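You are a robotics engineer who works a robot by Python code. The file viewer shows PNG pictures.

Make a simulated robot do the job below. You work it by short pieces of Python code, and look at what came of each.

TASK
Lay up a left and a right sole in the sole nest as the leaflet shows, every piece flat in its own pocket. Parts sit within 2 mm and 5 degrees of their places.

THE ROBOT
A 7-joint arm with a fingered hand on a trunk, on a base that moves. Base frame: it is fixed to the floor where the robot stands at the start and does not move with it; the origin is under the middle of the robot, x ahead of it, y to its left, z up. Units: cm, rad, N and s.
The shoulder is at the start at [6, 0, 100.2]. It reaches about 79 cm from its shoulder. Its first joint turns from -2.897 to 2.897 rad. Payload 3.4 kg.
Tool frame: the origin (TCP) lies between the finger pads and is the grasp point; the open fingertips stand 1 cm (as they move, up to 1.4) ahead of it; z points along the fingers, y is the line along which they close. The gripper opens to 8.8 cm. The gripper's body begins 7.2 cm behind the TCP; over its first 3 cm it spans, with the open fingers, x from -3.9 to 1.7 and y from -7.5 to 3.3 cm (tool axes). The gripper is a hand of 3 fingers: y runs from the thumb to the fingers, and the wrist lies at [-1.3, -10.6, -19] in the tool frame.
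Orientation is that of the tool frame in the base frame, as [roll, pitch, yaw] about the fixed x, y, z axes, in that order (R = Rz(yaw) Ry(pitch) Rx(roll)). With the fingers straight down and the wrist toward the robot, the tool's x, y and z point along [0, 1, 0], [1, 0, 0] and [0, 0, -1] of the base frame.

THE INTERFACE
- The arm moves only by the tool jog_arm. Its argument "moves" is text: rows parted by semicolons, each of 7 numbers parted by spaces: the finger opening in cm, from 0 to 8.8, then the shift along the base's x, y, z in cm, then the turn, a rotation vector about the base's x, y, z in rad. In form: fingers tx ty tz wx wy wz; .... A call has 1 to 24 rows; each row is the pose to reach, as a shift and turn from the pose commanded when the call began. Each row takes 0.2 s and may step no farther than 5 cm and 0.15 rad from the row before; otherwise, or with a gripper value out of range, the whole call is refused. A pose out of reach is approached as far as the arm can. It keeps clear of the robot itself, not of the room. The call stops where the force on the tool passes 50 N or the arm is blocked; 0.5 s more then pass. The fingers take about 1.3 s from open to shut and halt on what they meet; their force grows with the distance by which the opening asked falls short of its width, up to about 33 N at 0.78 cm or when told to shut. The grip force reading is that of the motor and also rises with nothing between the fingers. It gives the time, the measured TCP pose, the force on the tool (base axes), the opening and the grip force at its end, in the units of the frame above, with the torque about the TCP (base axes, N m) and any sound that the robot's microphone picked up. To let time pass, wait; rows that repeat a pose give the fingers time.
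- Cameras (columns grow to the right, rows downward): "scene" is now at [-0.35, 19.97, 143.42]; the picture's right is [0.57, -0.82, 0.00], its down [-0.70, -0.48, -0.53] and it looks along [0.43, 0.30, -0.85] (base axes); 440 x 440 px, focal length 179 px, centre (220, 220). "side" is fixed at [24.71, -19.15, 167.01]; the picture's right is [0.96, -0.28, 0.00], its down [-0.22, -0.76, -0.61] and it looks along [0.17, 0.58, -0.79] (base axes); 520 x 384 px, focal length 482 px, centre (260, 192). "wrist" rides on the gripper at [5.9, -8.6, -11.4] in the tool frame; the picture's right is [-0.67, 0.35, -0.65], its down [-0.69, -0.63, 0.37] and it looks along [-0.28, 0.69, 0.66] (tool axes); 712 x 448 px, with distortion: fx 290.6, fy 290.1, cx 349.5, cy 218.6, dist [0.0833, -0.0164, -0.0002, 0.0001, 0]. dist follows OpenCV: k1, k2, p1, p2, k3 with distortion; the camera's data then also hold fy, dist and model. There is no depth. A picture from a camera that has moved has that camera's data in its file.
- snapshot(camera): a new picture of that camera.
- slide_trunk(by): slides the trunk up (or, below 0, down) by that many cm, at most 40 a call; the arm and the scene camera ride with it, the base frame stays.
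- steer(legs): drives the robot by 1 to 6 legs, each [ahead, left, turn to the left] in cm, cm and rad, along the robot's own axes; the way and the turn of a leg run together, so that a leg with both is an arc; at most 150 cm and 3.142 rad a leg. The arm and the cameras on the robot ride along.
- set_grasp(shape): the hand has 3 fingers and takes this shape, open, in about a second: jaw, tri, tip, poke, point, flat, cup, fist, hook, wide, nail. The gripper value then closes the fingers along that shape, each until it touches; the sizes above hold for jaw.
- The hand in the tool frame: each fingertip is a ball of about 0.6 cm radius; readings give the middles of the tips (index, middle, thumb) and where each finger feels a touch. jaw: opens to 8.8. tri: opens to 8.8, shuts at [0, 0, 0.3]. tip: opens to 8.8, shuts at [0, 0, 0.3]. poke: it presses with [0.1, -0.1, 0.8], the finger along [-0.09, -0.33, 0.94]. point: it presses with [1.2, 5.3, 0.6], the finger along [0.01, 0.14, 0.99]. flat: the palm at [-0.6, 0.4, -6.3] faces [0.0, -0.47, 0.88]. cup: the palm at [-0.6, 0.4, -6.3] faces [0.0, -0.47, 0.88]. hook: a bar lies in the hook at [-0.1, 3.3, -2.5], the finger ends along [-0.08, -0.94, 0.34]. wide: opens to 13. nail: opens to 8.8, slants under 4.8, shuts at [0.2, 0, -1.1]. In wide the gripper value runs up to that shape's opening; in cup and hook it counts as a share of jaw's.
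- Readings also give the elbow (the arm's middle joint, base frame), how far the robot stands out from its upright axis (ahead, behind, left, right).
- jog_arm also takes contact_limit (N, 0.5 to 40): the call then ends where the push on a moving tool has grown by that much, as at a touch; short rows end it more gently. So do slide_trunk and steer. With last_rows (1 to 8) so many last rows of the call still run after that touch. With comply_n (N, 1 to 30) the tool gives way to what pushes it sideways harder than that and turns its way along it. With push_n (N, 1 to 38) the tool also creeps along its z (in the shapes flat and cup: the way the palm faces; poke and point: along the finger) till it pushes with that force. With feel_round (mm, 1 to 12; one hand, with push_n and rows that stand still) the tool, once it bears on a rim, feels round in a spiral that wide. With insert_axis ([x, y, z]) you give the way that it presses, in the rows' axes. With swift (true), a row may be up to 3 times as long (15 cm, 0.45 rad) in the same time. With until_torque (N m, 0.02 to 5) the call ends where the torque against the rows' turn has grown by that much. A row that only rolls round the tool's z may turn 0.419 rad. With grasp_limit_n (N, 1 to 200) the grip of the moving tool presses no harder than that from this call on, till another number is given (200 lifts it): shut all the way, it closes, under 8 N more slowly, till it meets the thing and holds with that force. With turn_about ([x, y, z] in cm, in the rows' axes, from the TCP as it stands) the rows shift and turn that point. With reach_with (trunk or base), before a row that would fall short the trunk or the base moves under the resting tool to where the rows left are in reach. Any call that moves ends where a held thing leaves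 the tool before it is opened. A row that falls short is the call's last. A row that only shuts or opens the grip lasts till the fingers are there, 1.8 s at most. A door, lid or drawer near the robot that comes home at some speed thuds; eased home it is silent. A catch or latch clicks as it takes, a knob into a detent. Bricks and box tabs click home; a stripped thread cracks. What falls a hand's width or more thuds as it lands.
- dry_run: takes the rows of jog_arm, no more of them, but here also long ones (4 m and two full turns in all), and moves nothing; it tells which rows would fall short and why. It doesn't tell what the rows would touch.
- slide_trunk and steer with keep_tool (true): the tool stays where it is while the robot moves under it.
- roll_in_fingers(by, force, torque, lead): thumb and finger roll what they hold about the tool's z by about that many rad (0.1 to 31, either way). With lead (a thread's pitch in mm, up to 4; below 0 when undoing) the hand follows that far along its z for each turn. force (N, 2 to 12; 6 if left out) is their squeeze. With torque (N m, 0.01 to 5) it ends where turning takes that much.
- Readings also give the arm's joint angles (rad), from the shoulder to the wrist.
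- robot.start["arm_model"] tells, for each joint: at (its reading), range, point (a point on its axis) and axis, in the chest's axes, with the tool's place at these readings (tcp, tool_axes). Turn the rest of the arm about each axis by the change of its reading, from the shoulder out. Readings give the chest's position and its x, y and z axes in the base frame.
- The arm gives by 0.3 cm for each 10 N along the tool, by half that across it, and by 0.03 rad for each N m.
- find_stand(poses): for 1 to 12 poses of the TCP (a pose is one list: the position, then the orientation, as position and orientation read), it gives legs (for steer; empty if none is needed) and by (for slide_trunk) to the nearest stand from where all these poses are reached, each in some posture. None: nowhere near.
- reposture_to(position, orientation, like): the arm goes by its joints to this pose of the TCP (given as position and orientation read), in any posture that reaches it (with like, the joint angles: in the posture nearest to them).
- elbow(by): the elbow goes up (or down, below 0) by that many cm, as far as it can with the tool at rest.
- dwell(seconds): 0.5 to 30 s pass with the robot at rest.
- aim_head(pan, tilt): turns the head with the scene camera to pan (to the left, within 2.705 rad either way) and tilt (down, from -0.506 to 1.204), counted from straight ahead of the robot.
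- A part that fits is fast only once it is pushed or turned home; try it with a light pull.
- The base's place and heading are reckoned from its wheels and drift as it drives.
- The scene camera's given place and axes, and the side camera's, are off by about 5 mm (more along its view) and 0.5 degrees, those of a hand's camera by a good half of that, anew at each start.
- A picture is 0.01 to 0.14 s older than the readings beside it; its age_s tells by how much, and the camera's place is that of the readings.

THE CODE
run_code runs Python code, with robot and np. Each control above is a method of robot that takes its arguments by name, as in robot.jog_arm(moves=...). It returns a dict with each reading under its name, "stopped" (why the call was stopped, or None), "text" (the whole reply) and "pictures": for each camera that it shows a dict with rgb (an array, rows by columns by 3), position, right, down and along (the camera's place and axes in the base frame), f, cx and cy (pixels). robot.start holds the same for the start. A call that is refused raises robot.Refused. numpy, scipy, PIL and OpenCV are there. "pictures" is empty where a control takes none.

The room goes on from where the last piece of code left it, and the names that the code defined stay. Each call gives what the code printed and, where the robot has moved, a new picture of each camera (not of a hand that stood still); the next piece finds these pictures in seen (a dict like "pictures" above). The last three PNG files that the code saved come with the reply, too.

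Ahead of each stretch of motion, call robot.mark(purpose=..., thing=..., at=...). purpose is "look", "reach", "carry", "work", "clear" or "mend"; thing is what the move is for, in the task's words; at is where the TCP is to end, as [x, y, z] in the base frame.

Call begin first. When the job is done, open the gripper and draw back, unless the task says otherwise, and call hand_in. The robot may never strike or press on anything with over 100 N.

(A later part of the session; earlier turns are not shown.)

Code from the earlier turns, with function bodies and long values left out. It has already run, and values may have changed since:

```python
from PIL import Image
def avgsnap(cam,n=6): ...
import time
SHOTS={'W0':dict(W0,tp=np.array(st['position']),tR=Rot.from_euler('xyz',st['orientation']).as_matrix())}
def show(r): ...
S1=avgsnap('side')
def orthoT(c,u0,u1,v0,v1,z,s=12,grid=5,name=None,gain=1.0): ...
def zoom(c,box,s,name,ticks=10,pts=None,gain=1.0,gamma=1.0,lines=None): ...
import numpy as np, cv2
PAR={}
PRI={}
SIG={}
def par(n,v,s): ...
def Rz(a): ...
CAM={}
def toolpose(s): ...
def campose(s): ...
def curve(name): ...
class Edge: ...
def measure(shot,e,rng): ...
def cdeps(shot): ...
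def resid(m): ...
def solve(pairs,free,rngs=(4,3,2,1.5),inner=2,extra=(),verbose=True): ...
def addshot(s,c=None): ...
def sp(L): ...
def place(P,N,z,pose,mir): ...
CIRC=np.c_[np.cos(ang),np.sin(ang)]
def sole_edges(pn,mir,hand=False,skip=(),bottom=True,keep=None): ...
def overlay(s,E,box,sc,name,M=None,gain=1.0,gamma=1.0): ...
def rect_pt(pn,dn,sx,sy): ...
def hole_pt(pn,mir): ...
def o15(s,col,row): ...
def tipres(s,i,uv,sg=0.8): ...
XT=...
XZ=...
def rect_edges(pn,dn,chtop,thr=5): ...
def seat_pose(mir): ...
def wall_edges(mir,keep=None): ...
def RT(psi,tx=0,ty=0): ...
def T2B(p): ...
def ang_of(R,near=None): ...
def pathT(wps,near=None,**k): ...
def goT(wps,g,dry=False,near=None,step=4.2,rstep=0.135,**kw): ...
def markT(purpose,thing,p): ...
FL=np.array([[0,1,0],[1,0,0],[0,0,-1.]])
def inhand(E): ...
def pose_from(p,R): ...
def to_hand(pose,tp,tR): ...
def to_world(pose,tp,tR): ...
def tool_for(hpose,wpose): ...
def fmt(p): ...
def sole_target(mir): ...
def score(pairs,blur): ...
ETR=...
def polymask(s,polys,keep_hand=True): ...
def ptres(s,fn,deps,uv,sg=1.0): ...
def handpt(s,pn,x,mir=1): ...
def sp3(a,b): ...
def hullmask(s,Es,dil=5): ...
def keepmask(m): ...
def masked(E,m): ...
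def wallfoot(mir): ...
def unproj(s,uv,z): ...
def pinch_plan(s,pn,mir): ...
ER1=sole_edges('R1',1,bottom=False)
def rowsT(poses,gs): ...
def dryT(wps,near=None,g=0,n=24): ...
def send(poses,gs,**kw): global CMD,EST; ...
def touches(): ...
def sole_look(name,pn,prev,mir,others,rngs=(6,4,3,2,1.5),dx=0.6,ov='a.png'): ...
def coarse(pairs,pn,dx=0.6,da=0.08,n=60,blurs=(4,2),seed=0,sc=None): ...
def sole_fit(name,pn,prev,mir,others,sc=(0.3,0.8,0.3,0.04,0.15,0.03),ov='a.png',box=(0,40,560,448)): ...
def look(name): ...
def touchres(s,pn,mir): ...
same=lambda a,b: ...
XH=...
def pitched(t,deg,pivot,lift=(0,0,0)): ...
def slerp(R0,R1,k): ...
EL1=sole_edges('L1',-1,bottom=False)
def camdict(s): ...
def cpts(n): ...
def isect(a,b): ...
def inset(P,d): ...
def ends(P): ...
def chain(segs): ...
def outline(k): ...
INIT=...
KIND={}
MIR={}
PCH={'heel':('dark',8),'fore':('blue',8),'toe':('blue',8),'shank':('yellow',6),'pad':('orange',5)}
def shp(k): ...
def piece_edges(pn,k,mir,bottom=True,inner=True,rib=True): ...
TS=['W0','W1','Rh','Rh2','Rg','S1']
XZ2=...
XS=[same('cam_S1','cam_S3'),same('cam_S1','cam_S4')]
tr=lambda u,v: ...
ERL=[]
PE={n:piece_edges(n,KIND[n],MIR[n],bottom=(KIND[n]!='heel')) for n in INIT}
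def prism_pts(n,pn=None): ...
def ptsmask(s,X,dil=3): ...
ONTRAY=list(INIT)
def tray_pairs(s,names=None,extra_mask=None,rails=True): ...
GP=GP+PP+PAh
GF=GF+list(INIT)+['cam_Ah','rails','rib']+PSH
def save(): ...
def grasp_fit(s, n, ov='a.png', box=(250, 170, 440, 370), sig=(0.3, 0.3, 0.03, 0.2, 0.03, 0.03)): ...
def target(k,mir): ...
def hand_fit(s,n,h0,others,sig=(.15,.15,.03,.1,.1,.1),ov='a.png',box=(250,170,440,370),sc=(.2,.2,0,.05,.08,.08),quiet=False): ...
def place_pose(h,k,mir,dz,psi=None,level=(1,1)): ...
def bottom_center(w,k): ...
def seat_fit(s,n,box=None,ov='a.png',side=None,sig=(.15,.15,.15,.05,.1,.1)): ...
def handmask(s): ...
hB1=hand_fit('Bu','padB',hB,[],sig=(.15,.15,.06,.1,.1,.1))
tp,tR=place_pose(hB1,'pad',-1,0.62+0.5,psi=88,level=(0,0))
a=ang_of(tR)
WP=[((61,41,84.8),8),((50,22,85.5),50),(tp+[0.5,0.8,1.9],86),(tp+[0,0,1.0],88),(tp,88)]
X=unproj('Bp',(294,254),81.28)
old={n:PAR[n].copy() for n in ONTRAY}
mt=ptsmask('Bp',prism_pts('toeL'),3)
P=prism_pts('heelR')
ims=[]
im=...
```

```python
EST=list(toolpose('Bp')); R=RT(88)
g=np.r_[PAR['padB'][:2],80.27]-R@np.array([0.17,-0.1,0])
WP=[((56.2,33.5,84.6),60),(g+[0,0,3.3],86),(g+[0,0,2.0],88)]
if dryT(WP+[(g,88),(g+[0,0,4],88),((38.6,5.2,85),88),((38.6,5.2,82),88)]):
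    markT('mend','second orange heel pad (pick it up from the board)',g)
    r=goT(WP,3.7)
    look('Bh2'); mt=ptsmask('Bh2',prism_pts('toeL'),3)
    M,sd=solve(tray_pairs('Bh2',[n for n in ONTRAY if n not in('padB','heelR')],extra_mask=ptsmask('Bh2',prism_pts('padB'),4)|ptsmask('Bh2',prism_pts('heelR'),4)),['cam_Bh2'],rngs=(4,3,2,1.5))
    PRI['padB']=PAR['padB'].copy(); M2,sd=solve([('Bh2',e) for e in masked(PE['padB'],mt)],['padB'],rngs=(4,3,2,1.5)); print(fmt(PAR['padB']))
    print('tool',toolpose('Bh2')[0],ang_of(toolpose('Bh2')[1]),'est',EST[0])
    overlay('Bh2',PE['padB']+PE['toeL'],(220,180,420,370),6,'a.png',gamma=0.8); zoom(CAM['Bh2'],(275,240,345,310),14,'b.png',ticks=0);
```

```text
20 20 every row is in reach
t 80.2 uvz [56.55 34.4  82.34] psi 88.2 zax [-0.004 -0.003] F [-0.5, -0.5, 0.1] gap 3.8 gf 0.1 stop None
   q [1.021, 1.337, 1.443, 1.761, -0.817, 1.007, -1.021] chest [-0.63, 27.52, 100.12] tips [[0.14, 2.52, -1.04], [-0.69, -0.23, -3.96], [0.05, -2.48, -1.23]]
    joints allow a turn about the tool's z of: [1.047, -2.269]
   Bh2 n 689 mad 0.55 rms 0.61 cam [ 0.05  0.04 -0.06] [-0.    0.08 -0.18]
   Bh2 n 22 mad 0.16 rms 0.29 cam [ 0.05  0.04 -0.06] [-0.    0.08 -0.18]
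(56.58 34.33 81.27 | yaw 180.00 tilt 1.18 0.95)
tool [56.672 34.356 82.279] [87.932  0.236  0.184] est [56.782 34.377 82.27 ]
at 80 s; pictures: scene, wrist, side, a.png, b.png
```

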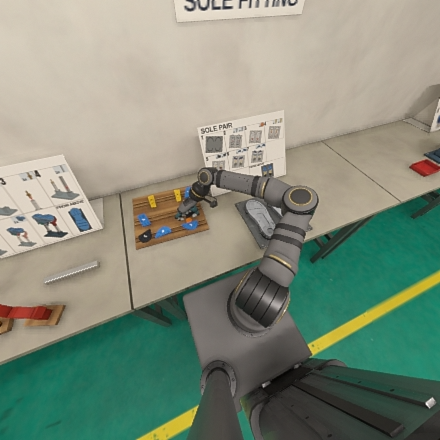

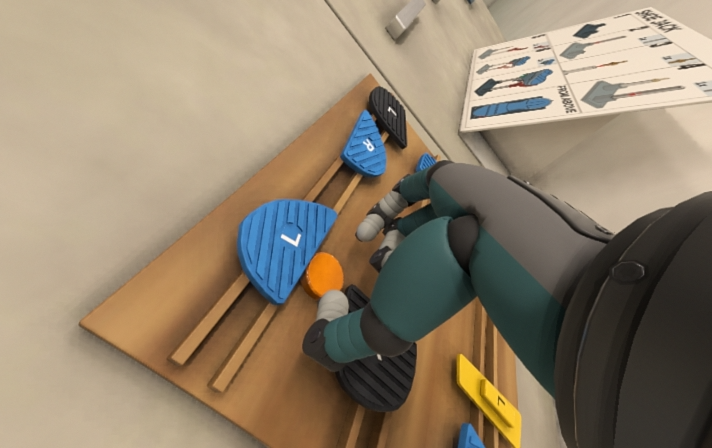

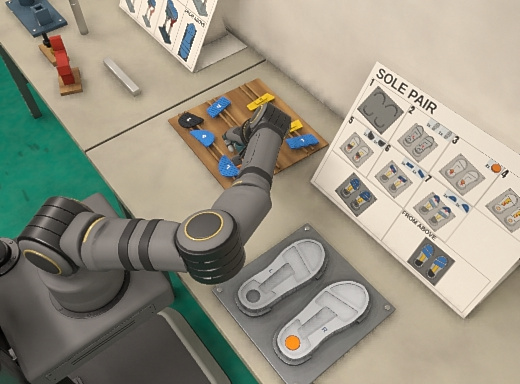

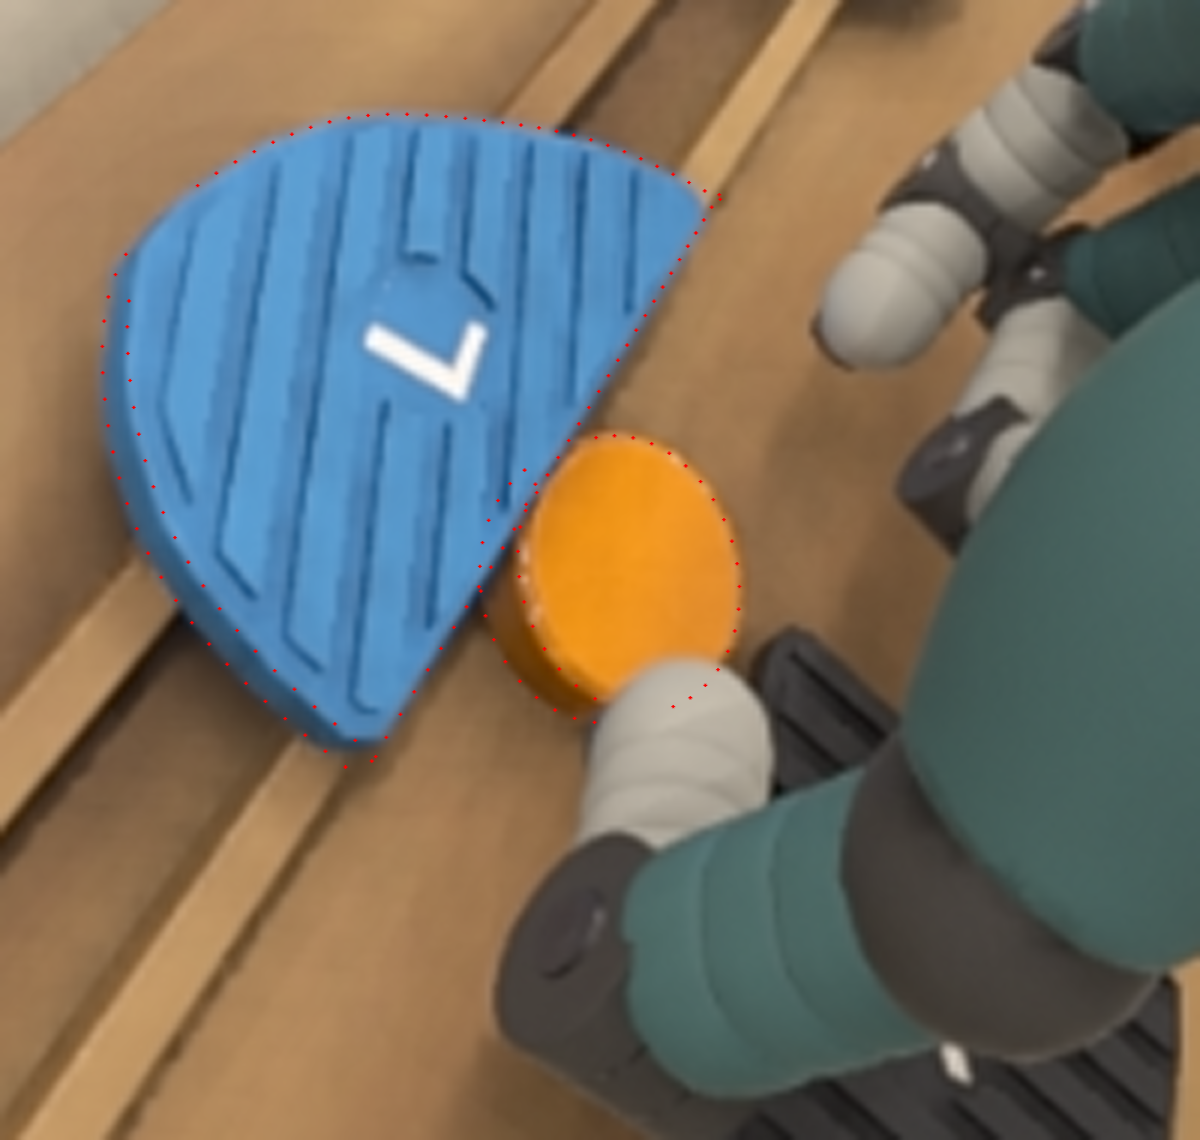

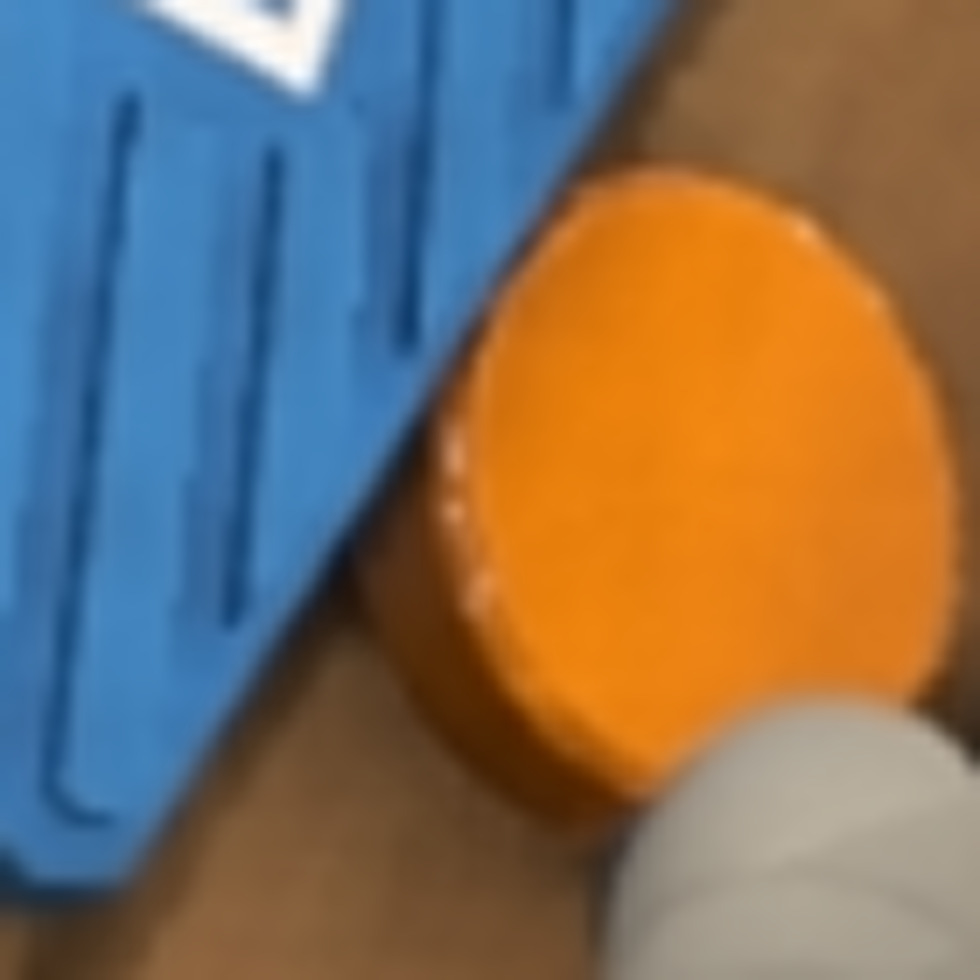

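```python
EST=list(toolpose('Bh2')); R=RT(88)
g=np.r_[PAR['padB'][:2],80.24]-R@np.array([0.15,-0.08,0])
r=send([(g+[0,0,1.2],R),(g+[0,0,0.4],R),(g,R),(g,R),(g,R),(g,R)],[3.7]*3+[0]*3,grasp_limit_n=6); show(r)
look('Bg2')
hB=grasp_fit('Bg2','padB')
```

```text
t 82.8 uvz [56.65 34.58 80.33] psi 88.1 zax [0.001 0.005] F [0.1, 0.0, 0.2] gap 2.08 gf 5.8 stop None
   q [1.014, 1.393, 1.415, 1.756, -0.867, 0.981, -1.026] chest [-0.45, 27.56, 100.41] tips [[0.13, 1.65, -1.01], [-0.68, -0.29, -4.42], [0.15, -1.71, -1.13]]
    mean force: [0.18, -0.38, 0.36]
    touch: [[0.21, 1.22, -0.95], -, [0.12, -1.33, -0.99]]
    joints allow a turn about the tool's z of: [1.047, -2.269]
   Bg2 n 633 mad 0.59 rms 0.68 cam [ 0.04  0.03 -0.06] [ 0.04  0.07 -0.14]
[-16.4 -15.9 -14.8]
   Bg2 n 16 mad 0.51 rms 0.51 cam [ 0.04  0.03 -0.06] [ 0.04  0.07 -0.14]
piece (56.62 34.51 81.27 | yaw 180.00 tilt 2.48 3.16) [0.018 0.029 0.028 0.    0.017 0.015] was (56.58 34.33 81.27 | yaw 180.00 tilt 1.18 0.95)
tool [56.818 34.552 80.245] [87.912 -0.229 -0.007] est [56.733 34.403 80.24 ] [88.  0.  0.]
in hand (-0.05 0.19 1.02 | yaw 92.08 tilt 3.25 -2.13)
touch in piece [[-0.03, -1.27, -0.12], [-0.03, 1.28, 0.02]] balls [[-0.13, -1.7, -0.07], [0.03, 1.65, 0.17]]
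at 83 s; pictures: scene, wrist, side, a.png
```

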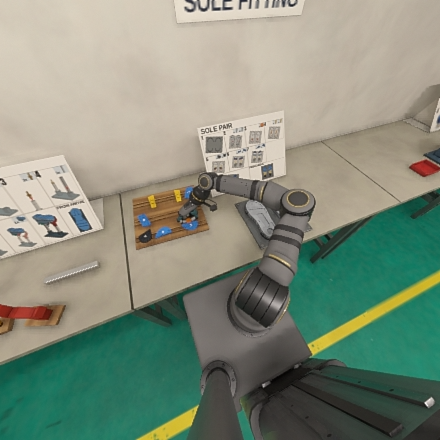

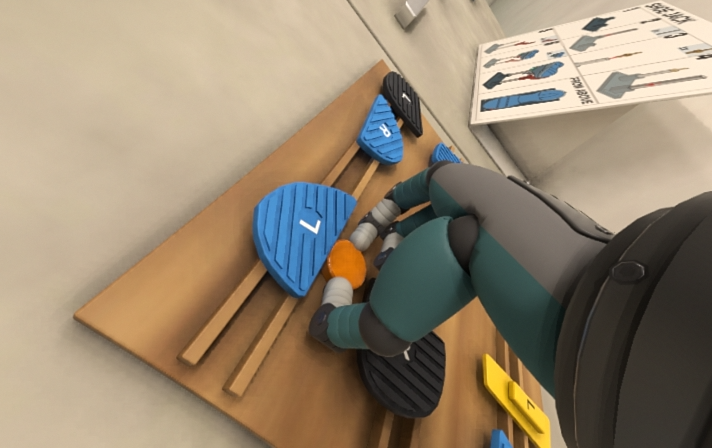

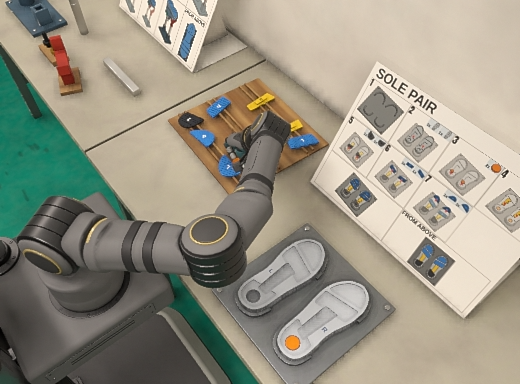

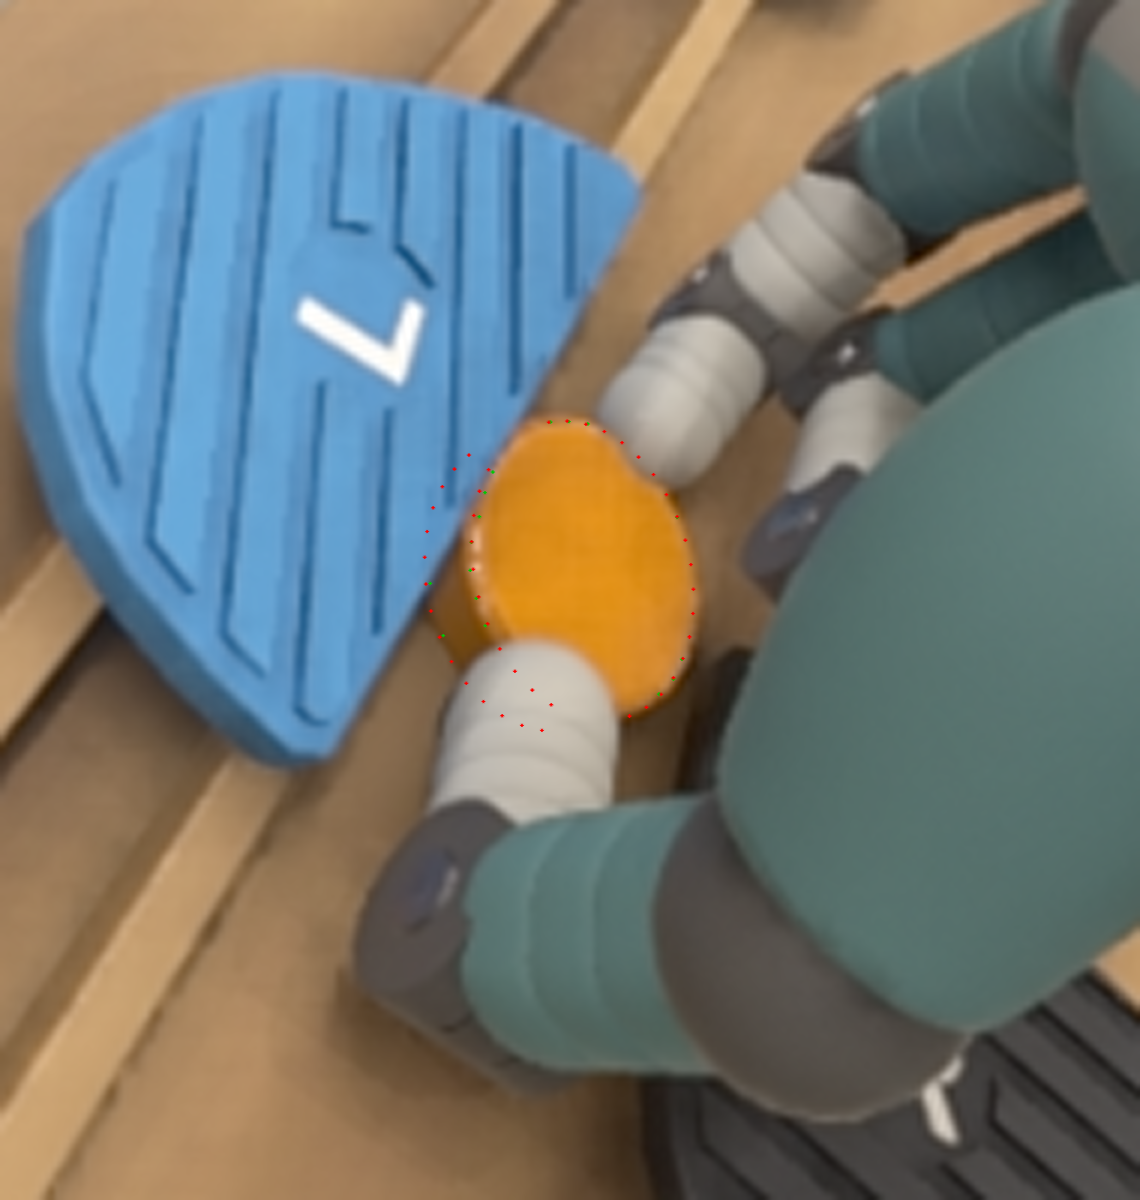

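```python
for k,t in dict(heel=0.5,fore=0.5,toe=0.5,shank=0.2,pad=0.7).items(): par('T_'+k,[t],0.02); par('bev_'+k,[0.03,0.01],0.03)
def piece_edges(pn,k,mir,bottom=True,inner=True,rib=True):
    E=[]; ch,thr=PCH[k]
    for i in range(len(shp(k))):
        get=(lambda i=i:curve('%s%d'%(k,i))) if k!='pad' else (lambda:(CIRC*PAR['padr'][0],CIRC))
        d=[pn,shp(k)[i],'bev_'+k]; kp=None if k=='pad' else (lambda s,X,uv:(np.arange(len(X))>1)&(np.arange(len(X))<len(X)-2))
        def top(get=get):
            P,N=get(); b=PAR['bev_'+k][0]; return place(P-N*b,N,-b,PAR[pn],mir)
        def bot(get=get):
            P,N=get(); b=PAR['bev_'+k][1]; return place(P-N*b,N,b-PAR['T_'+k][0],PAR[pn],mir)
        E.append(Edge('%s:top%d'%(pn,i),top,d,ch,'back',thr,sig=0.3,keep=kp))
        if bottom: E.append(Edge('%s:bot%d'%(pn,i),bot,d+['T_'+k],ch,'front',thr,sig=0.4,keep=kp))
        if inner and k!='shank': E.append(Edge('%s:in%d'%(pn,i),top,d,'lum','front2',3,sig=0.9 if bottom else 0.5,keep=kp))
    if k=='shank' and rib:
        t=np.linspace(-0.85,0.85,14)
        for j,(nx,ny) in enumerate([(1,0),(0,1),(-1,0),(0,-1)]):
            def fn(top,nx=nx,ny=ny):
                x,y,a,b,h,an=PAR['rib']; Q=Rz(an)[:2,:2]; P=np.c_[nx*a-ny*a*t,ny*b+nx*b*t]@Q.T+[x,y]; return place(P,np.tile(Q@[nx,ny],(len(t),1)),h*top,PAR[pn],mir)
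            E.append(Edge('%s:rib%d'%(pn,j),lambda fn=fn:fn(1),[pn,'rib'],'lum','all',2.5,sig=0.7))
    return E
for n in('toeL','padB','heelR'):
    par(n+'_0',old[n],[1,1,1,.2,*([.2,.2] if n=='heelR' else [1e-4,1e-4])]); KIND[n+'_0']=KIND[n]; MIR[n+'_0']=MIR[n]
SIG['padB_0'][3]=1e-4; PAR['padB_0'][:3]=[63.12,44.98,82.1]; PAR['padA'][2]=82.1
for n in INIT: PRI[n]=PAR[n].copy(); SIG[n][:3]=1
PAR['padB'][4:]=0; PRI['padB'][4:]=0; SIG['padB'][4:]=1e-4
NAMES=list(INIT)+['toeL_0','padB_0','heelR_0']
PE={n:piece_edges(n,KIND[n],MIR[n],bottom=(KIND[n]!='heel')) for n in NAMES}
st0=[n+'_0' if n+'_0' in NAMES else n for n in INIT]; st1=[n for n in st0 if n!='padA']; st2=[n for n in INIT if n!='padA']
def tray_pairs(s,names=None,extra_mask=None,rails=True):
    names=list(ONTRAY if names is None else names); ms={n:ptsmask(s,prism_pts(n),4) for n in names}; p,_=campose(s)
    m=np.zeros(CAM[s]['rgb'].shape[:2],bool) if extra_mask is None else extra_mask.copy()
    far=not CAM[s]['wrist'] or s in('W0','W1','Rh','Rh2','Rg'); E=[]
    for n in sorted(names,key=lambda n:np.linalg.norm(PAR[n][:3]-p)):
        E+=masked([e for e in PE[n] if not(far and(':rib' in e.name or(':in' in e.name and s in('S1','W1'))))],m.copy()); m|=ms[n]
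    return [(s,e) for e in E+masked(ETR+(ERL if rails else []),m)]
for s in('Bh','Ag'): CAM[s]['mask']=handmask(s)
ex=lambda s,n:ptsmask(s,prism_pts(n),8)
PT_=sum([tray_pairs(s,st0,rails=s in('Rh','S1','W0')) for s in TS+['Ah']],[])+tray_pairs('Ag',st1,ex('Ag','padA'))+tray_pairs('Bh',st1)+tray_pairs('Bg',[n for n in st1 if n!='padB_0'],ex('Bg','padB_0'))+tray_pairs('Bp',st2)+tray_pairs('Bh2',st2)+tray_pairs('Bg2',[n for n in st2 if n!='padB'],ex('Bg2','padB'))
PT_+=[('Ah',e) for e in masked(ERL,sum(ptsmask('Ah',prism_pts(n),4) for n in st0)>0)]
GP0=[p for p in GP if not any(p[1].name.startswith(n+':') for n in INIT) and not p[1].name.startswith('rail') and not(p[1].name.startswith('tray') and p[0] in TS+['Ah'])]
FLAT=[n for n in NAMES if n not in('heelR','heelR_0','padB')]
XR=[((lambda:np.array([PAR[n][2]-PAR['T_'+KIND[n]][0]-PAR['tray'][2]-PAR['rails'][7] for n in FLAT]+[PAR['padB'][2]-PAR['T_pad'][0]-PAR['tray'][2]])/0.01),NAMES+['T_'+k for k in PCH]+['tray','rails'])]
PNEW=[('N2',e) for e in ER1+EL1]+[('Ap',e) for e in masked(ER1+EL1,ptsmask('Ap',prism_pts('padA','padA_Ap')@FL@toolpose('Ap')[1].T+toolpose('Ap')[0],5))]
GP=GP0+PT_+PNEW; GF=list(dict.fromkeys(GF+NAMES+['cam_'+s for s in('Ag','Bh','Bg','Bp','Bh2','Bg2','N2','Ap')]+['bev_'+k for k in PCH]))
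t0=time.time(); M,sd=solve(GP,GF,rngs=(3,2,1.5,1.5),extra=XT+XZ+XZ2+XH+XS+XR); print(time.time()-t0)
for f in ['mount','tray','trayD','nestD','rails','rib','padr','hole']+['T_'+k for k in PCH]+['bev_'+k for k in PCH]: print(f,PAR[f],sd[f])
for n in NAMES+['R1','L1']: print(n,fmt(PAR[n]))
for k in PCH: print(k,[PAR[s].round(2).tolist() for s in shp(k)])
overlay('Bh',[e for s,e in PT_ if s=='Bh'],(0,50,500,448),2.6,'a.png',M); overlay('Bg2',[e for s,e in PT_ if s=='Bg2'],(60,50,560,448),2.6,'b.png',M);
```

```text
W0 n 2062 mad 0.18 rms 0.24 cam [ 0.   -0.    0.04] [ 0.01 -0.08  0.01]
   W1 n 1240 mad 0.27 rms 0.30 cam [0.04 0.03 0.01] [-0.04  0.1   0.02]
   Rh n 1158 mad 0.17 rms 0.21 cam [ 0.02 -0.06 -0.02] [-0.02  0.02  0.05]
   Rh2 n 860 mad 0.15 rms 0.18 cam [-0.11  0.03 -0.01] [-0.    0.07  0.04]
   S1 n 2573 mad 0.16 rms 0.20 cam [ 0.21 -0.01 -0.78] [0.15 0.41 0.26]
   C1 n 747 mad 0.23 rms 0.24 cam [-0.18 -0.4   0.37] [0.03 0.21 0.57]
   Rg n 758 mad 0.19 rms 0.21 cam [-0.11 -0.04  0.06] [ 0.01  0.05 -0.01]
   Rn1 n 959 mad 0.18 rms 0.25 cam [-0.   -0.03  0.08] [-0.05  0.07  0.02]
   Rn2 n 878 mad 0.17 rms 0.23 cam [-0.02  0.02  0.  ] [-0.1  -0.03  0.  ]
   Rn3 n 924 mad 0.16 rms 0.24 cam [ 0.11 -0.02  0.02] [-0.03 -0.08 -0.09]
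   Rn4 n 901 mad 0.16 rms 0.21 cam [-0.02  0.01  0.03] [-0.03 -0.08 -0.1 ]
   Lh n 468 mad 0.10 rms 0.18 cam [0.05 0.03 0.04] [-0.08  0.04  0.01]
   Lg n 470 mad 0.10 rms 0.21 cam [ 0.04  0.01 -0.04] [ 0.   -0.03 -0.03]
   Lu n 438 mad 0.11 rms 0.20 cam [ 0.03 -0.04 -0.03] [ 0.    0.01 -0.05]
   Ln1 n 771 mad 0.16 rms 0.29 cam [-0.04 -0.09 -0.04] [-0.04 -0.01 -0.01]
   S3 n 1110 mad 0.18 rms 0.23 cam [ 0.21 -0.01 -0.78] [0.15 0.41 0.25]
   Ln2 n 765 mad 0.13 rms 0.25 cam [-0.07  0.02  0.01] [-0.03  0.03  0.03]
   Ln3 n 749 mad 0.11 rms 0.19 cam [ 0.05  0.05 -0.01] [-0.01 -0.02 -0.06]
   N1 n 720 mad 0.12 rms 0.18 cam [-0.04  0.06  0.06] [-0.1  -0.01  0.07]
   S4 n 1120 mad 0.19 rms 0.24 cam [ 0.21 -0.01 -0.78] [0.15 0.41 0.26]
   Ah n 786 mad 0.15 rms 0.23 cam [ 0.01 -0.01 -0.1 ] [-0.09 -0.03  0.04]
   Ag n 724 mad 0.19 rms 0.30 cam [-0.01  0.   -0.07] [ 0.03 -0.09  0.09]
   Bh n 655 mad 0.16 rms 0.22 cam [ 0.01 -0.04 -0.01] [ 0.03  0.05 -0.05]
   Bg n 583 mad 0.17 rms 0.23 cam [0.01 0.03 0.03] [-0.02 -0.04  0.01]
   Bp n 944 mad 0.22 rms 0.32 cam [ 0.09  0.03 -0.03] [-0.02  0.03  0.12]
   Bh2 n 685 mad 0.22 rms 0.31 cam [ 0.01  0.01 -0.09] [ 0.08  0.   -0.05]
   Bg2 n 590 mad 0.23 rms 0.34 cam [-0.01 -0.03 -0.06] [ 0.08  0.04 -0.  ]
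   N2 n 550 mad 0.11 rms 0.14 cam [-0.04 -0.01  0.08] [ 0.    0.01 -0.06]
   Ap n 396 mad 0.10 rms 0.14 cam [-0.07 -0.03  0.  ] [-0.02 -0.02 -0.05]
56.188227891922
mount [ 0.113 -0.286 -0.31  -0.002 -0.002 -0.   ] [0.02  0.02  0.036 0.    0.    0.001]
tray [64.462 41.67  80.592 -0.052 -0.     0.   ] [0.029 0.027 0.04  0.001 0.    0.   ]
trayD [13.997 15.001  0.486] [0.01  0.01  0.011]
nestD [12.451 12.479  0.78 ] [0.007 0.01  0.013]
rails [-10.901  -9.108  -2.415  -0.617   7.571   9.372   0.243   0.738] [0.009 0.008 0.007 0.008 0.01  0.011 0.001 0.008]
rib [ 0.104 -0.043  1.786  0.587  0.522 -0.062] [0.034 0.03  0.01  0.004 0.018 0.008]
padr [1.334] [0.012]
hole [-7.412  0.29   1.363] [0.012 0.009 0.001]
T_heel [0.494] [0.014]
T_fore [0.509] [0.013]
T_toe [0.506] [0.013]
T_shank [0.216] [0.015]
T_pad [0.736] [0.014]
bev_heel [0.004 0.01 ] [0.012 0.03 ]
bev_fore [-0.009  0.03 ] [0.011 0.007]
bev_toe [-0.006  0.024] [0.009 0.007]
bev_shank [0.004 0.09 ] [0.011 0.007]
bev_pad [0.047 0.076] [0.012 0.01 ]
heelL (55.03 52.68 81.82 | yaw 2.05 tilt 0.00 -0.00)
heelR (60.94 32.52 81.73 | yaw 96.79 tilt -1.34 -13.38)
foreL (72.33 29.93 81.84 | yaw -100.72 tilt 0.00 0.00)
foreR (63.49 52.24 81.84 | yaw -85.68 tilt 0.00 -0.00)
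toeL (53.56 34.28 81.82 | yaw -171.35 tilt -0.00 -0.00)
toeR (54.63 45.70 81.84 | yaw -5.42 tilt 0.00 0.00)
shankL (72.60 35.23 81.57 | yaw -10.26 tilt -0.00 -0.00)
shankR (73.22 47.26 81.55 | yaw 7.33 tilt -0.00 -0.00)
padA (62.78 38.54 82.07 | yaw -180.00 tilt 0.00 0.00)
padB (56.53 34.26 81.33 | yaw 180.00 tilt 0.00 0.00)
toeL_0 (54.12 34.25 81.84 | yaw -177.23 tilt 0.00 -0.00)
padB_0 (63.11 44.95 82.09 | yaw 180.00 tilt 0.00 0.00)
heelR_0 (60.77 32.55 81.71 | yaw 99.70 tilt -0.85 -12.89)
R1 (45.97 -6.09 82.91 | yaw 4.07 tilt 0.01 0.01)
L1 (45.91 4.93 82.91 | yaw -3.04 tilt -0.00 -0.00)
heel [[0.01, 0.01, 0.0, 0.01, 0.0, 0.01, 0.01, 0.01, 0.01, -0.01, -0.01, 0.0, 0.02, 0.02, 0.03], [0.04, -0.0]]
fore [[-0.0, -0.0], [0.03, -0.0, 0.0, 0.0], [0.0, 0.0], [0.01, 0.01, 0.01]]
toe [[-0.02, 0.01], [-0.02, -0.0, -0.02, -0.01, -0.02, -0.01, -0.01, -0.01, 0.0, -0.04]]
shank [[0.03, 0.05], [0.07, 0.06], [0.06, 0.06], [0.07, 0.06]]
pad [[1.33]]
at 83 s; pictures: a.png, b.png
```

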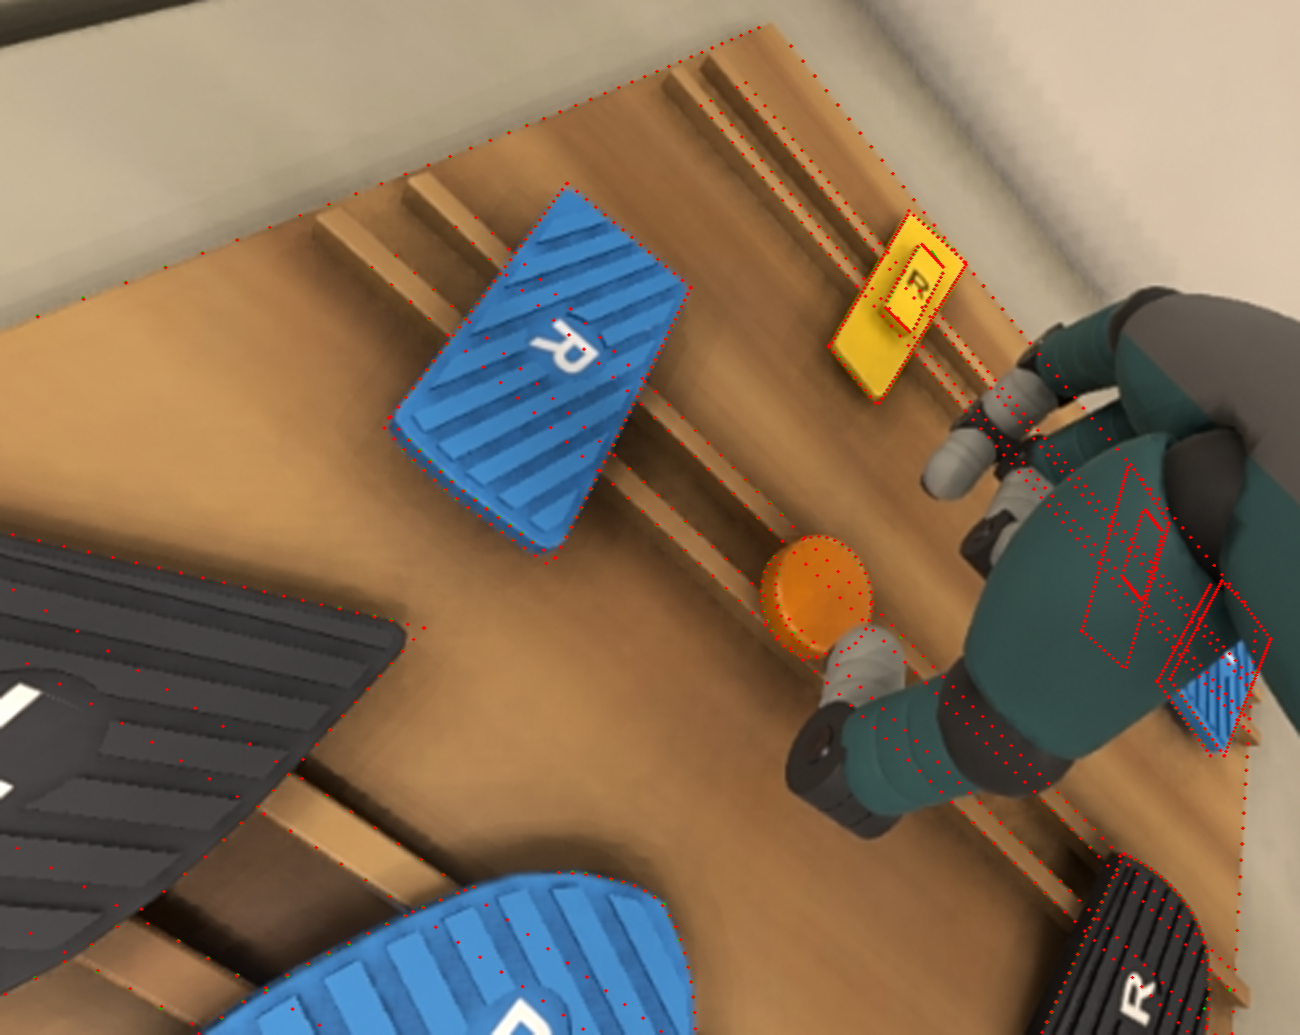

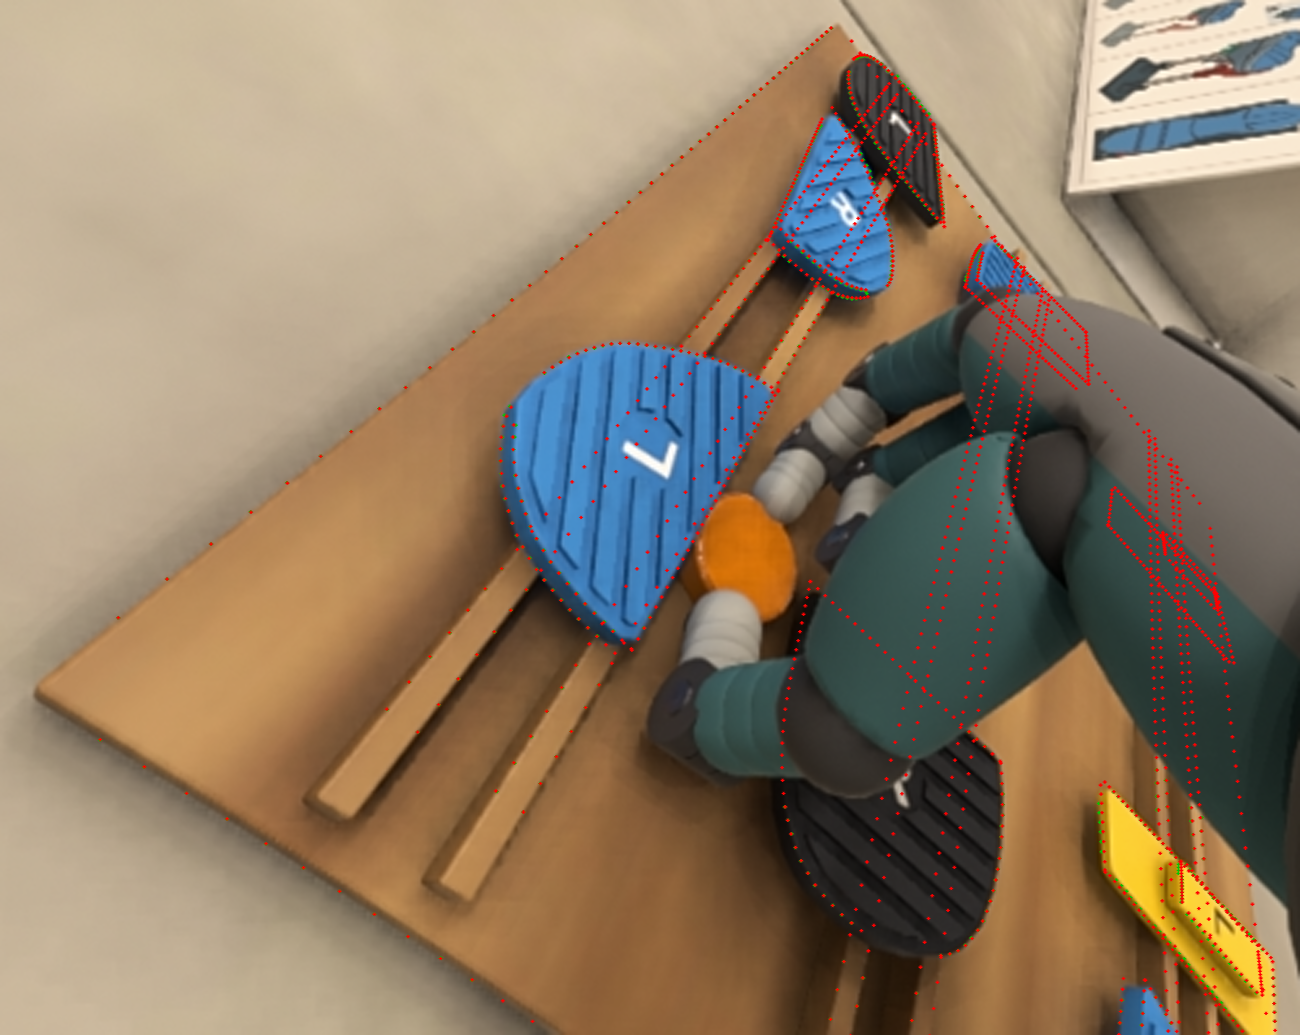

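```python
for s in shp('shank'): PAR[s][:]=0; SIG[s][:]=0.01
par('padr',[1.29],0.005); par('T_pad',[0.7],0.005); par('T_shank',[0.2],0.005)
for k in('shank','pad'): SIG['bev_'+k][:]=0.05
sel=[n for n in NAMES if KIND[n] in('shank','pad')]
M,sd=solve([p for p in PT_ if p[1].name.split(':')[0] in sel],sel+['bev_shank','bev_pad','rib'],rngs=(2,1.5,1.5),extra=XR,verbose=False)
for f in('bev_shank','bev_pad','rib'): print(f,PAR[f])
for n in sel: print(n,fmt(PAR[n]))
save()
hB=grasp_fit('Bg2','padB',ov=None,sig=(.3,.3,.02,.2,.01,.01))
EST=list(toolpose('Bg2')); p0=EST[0].copy()
tp,tR=place_pose(hB,'pad',-1,0.7+0.6,psi=88,level=(0,0)); print(tp)
WP=[(p0+[0.15,0,1.5],88),(p0+[-0.5,-1.2,3.6],88),((47,19,84.6),88),(tp+[0.5,0.8,1.8],88),(tp+[0,0,1.0],88),(tp,88)]
markT('carry','second orange heel pad',tp-[0,0,0.7])
r=goT(WP,0,step=3.0)
if not r['stopped']:
    ONTRAY.remove('padB'); look('Bp2')
    hB2=hand_fit('Bp2','padB',hB,EL1,sig=(.15,.15,.05,.1,.1,.1),box=(250,190,420,360))
    print('bottom centre',bottom_center(to_world(hB2,*toolpose('Bp2')),'pad'))
```

```text
bev_shank [-0.038  0.052]
bev_pad [0.004 0.045]
rib [ 0.1   -0.031  1.786  0.587  0.545 -0.062]
shankL (72.61 35.24 81.54 | yaw -10.26 tilt -0.00 -0.00)
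shankR (73.21 47.25 81.54 | yaw 7.33 tilt -0.00 -0.00)
padA (62.78 38.54 82.03 | yaw -180.00 tilt 0.00 0.00)
padB (56.53 34.26 81.30 | yaw 180.00 tilt 0.00 0.00)
padB_0 (63.11 44.95 82.05 | yaw 180.00 tilt 0.00 0.00)
   Bg2 n 595 mad 0.24 rms 0.38 cam [-0.01 -0.03 -0.06] [ 0.08  0.03 -0.  ]
[-15.5 -15.5 -15. ]
   Bg2 n 14 mad 0.43 rms 0.52 cam [-0.01 -0.03 -0.06] [ 0.08  0.03 -0.  ]
piece (56.54 34.45 81.29 | yaw 180.00 tilt 0.01 0.15) [0.016 0.023 0.019 0.    0.009 0.009] was (56.53 34.26 81.30 | yaw 180.00 tilt 0.00 0.00)
tool [56.771 34.492 80.246] [88.046 -0.277 -0.046] est [56.733 34.403 80.24 ] [88.  0.  0.]
in hand (-0.04 0.23 1.04 | yaw 91.95 tilt 0.20 0.27)
touch in piece [[-0.06, -1.26, -0.09], [-0.06, 1.29, -0.06]] balls [[-0.15, -1.69, -0.02], [-0.02, 1.67, 0.08]]
[38.722  5.069 82.863]
t 86.5 uvz [38.66  5.11 82.93] psi 88.1 zax [-0.003 -0.004] F [0.0, 0.0, -0.3] gap 2.07 gf 6.0 stop None
   q [1.974, 1.428, 1.538, 1.881, -0.803, 1.546, -1.656] chest [-0.69, 27.61, 100.24] tips [[0.16, 1.58, -1.1], [-0.73, -0.17, -4.93], [0.04, -1.84, -1.06]]
    touch: [[0.09, 1.24, -0.92], -, [0.12, -1.43, -0.98]]
    joints allow a turn about the tool's z of: [1.571, -1.745]
   Bp2 n 26 mad 0.28 rms 0.33 cam [0. 0. 0.] [0. 0. 0.]
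   Bp2 n 281 mad 0.11 rms 0.14 cam [0.03 0.01 0.01] [-0.01 -0.07 -0.  ]
in hand (-0.06 0.23 1.02 | yaw 91.95 tilt 0.43 -1.21) sd [0.032 0.018 0.037] [0.  1.3 1.1] was (-0.04 0.23 1.04 | yaw 91.95 tilt 0.20 0.27)
world (38.45 5.01 83.98 | yaw 179.98 tilt 1.06 0.50) target (38.50 5.03 82.60 | yaw -3.04 tilt 0.00 0.00)
tool [38.682  5.058 82.96 ] [88.031  0.164  0.106] est [38.722  5.069 82.863] [88.  0.  0.]
touch in piece [[-0.18, -1.29, -0.13], [-0.06, 1.38, -0.01]] balls [[-0.12, -1.64, 0.04], [-0.13, 1.79, 0.07]]
bottom centre [38.447  5.024 83.285]
at 87 s; pictures: scene, wrist, side, a.png
```

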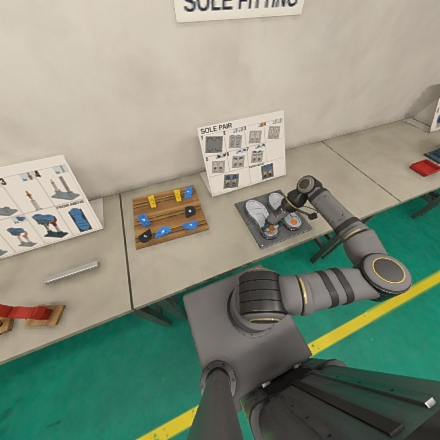

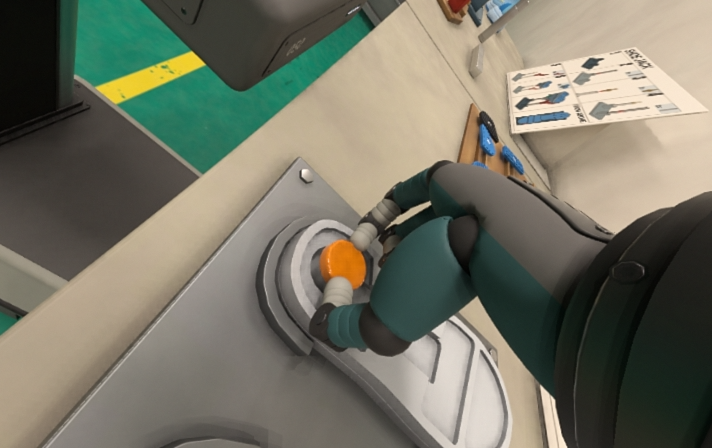

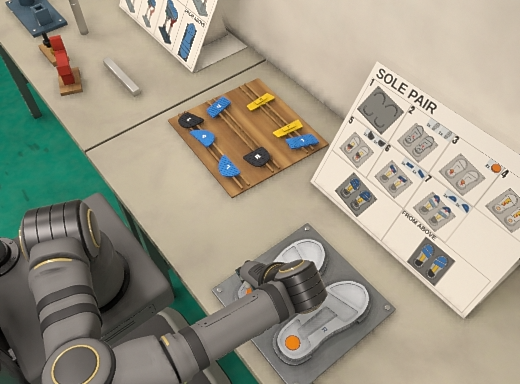

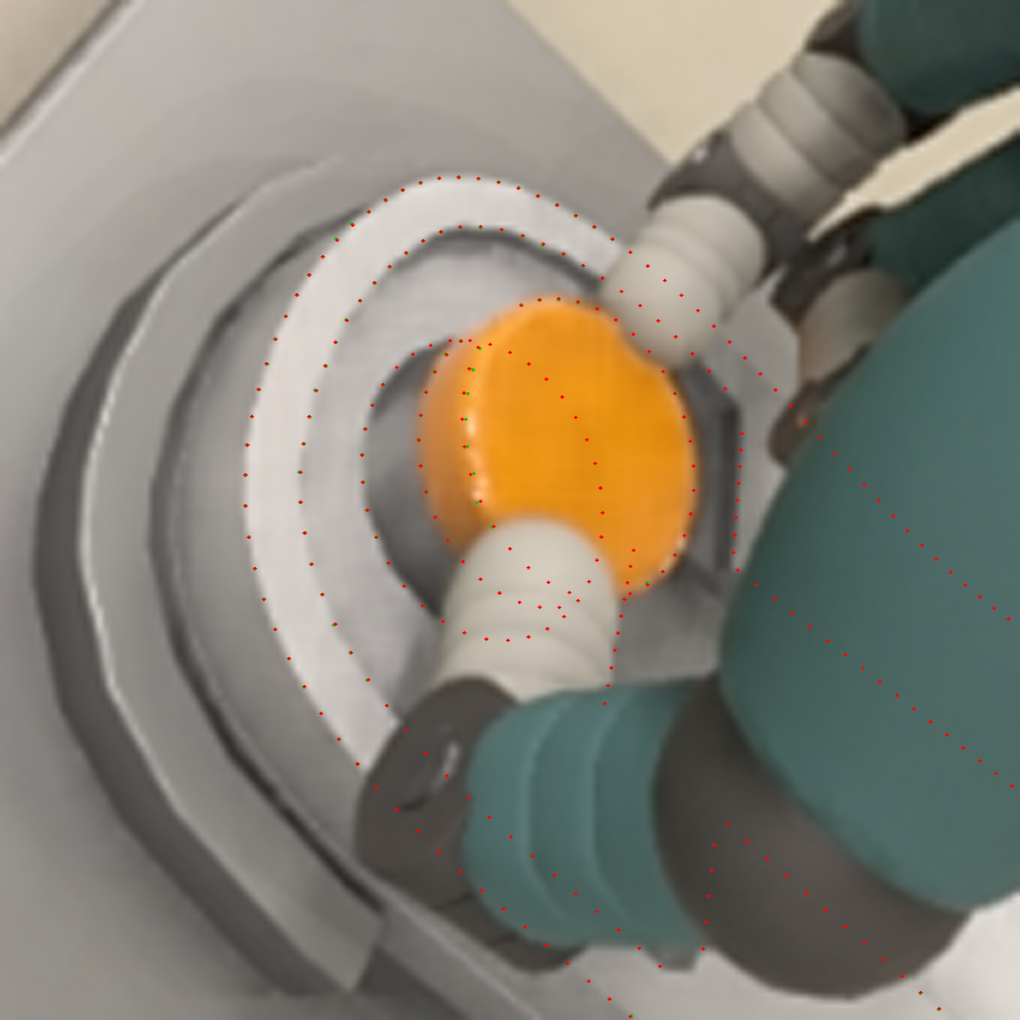

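```python
EST=list(toolpose('Bp2')); p0,R0=EST[0].copy(),EST[1].copy()
w=to_world(hB2,p0,R0); d=target('pad',-1)[:3]+[0,0,-0.12]-bottom_center(w,'pad'); print(d)
r=send([(p0+d*[0.8,0.8,0.4],R0),(p0+d*[1,1,0.75],R0),(p0+d,R0)],0,contact_limit=3); show(r)
look('Bp3'); hB3=hand_fit('Bp3','padB',hB2,EL1,sig=(.03,.03,.02,.1,.03,.03),sc=(0,)*6,box=(270,200,410,340))
print('bottom centre',bottom_center(to_world(hB3,*toolpose('Bp3')),'pad'))
```

```text
[ 0.048  0.009 -0.8  ]
t 87.5 uvz [38.82  5.14 82.13] psi 88.1 zax [-0.003 -0.004] F [-0.6, -0.4, 0.3] gap 2.07 gf 6.3 stop None
   q [1.967, 1.436, 1.518, 1.88, -0.817, 1.532, -1.663] chest [-0.7, 27.61, 100.24] tips [[0.16, 1.58, -1.1], [-0.73, -0.17, -4.93], [0.04, -1.84, -1.06]]
    touch: [[0.05, 1.21, -0.96], -, [0.11, -1.38, -1.14]]
    joints allow a turn about the tool's z of: [1.745, -1.745]
   Bp3 n 27 mad 0.19 rms 0.27 cam [0. 0. 0.] [0. 0. 0.]
   Bp3 n 270 mad 0.12 rms 0.15 cam [ 0.03 -0.04  0.03] [ 0.05 -0.   -0.06]
in hand (-0.05 0.23 1.02 | yaw 91.95 tilt 0.17 -1.08) sd [0.015 0.01  0.016] [0.  0.9 0.8] was (-0.06 0.23 1.02 | yaw 91.95 tilt 0.43 -1.21)
world (38.58 5.01 83.18 | yaw 180.00 tilt 0.90 0.28) target (38.50 5.03 82.60 | yaw -3.04 tilt 0.00 0.00)
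tool [38.806  5.057 82.155] [88.043  0.187  0.135] est [38.73   5.067 82.16 ] [88.031  0.164  0.106]
touch in piece [[-0.22, -1.26, -0.08], [-0.08, 1.33, 0.15]] balls [[-0.13, -1.63, 0.05], [-0.13, 1.79, 0.07]]
bottom centre [38.573  5.026 82.476]
at 88 s; pictures: scene, wrist, side, a.png
```

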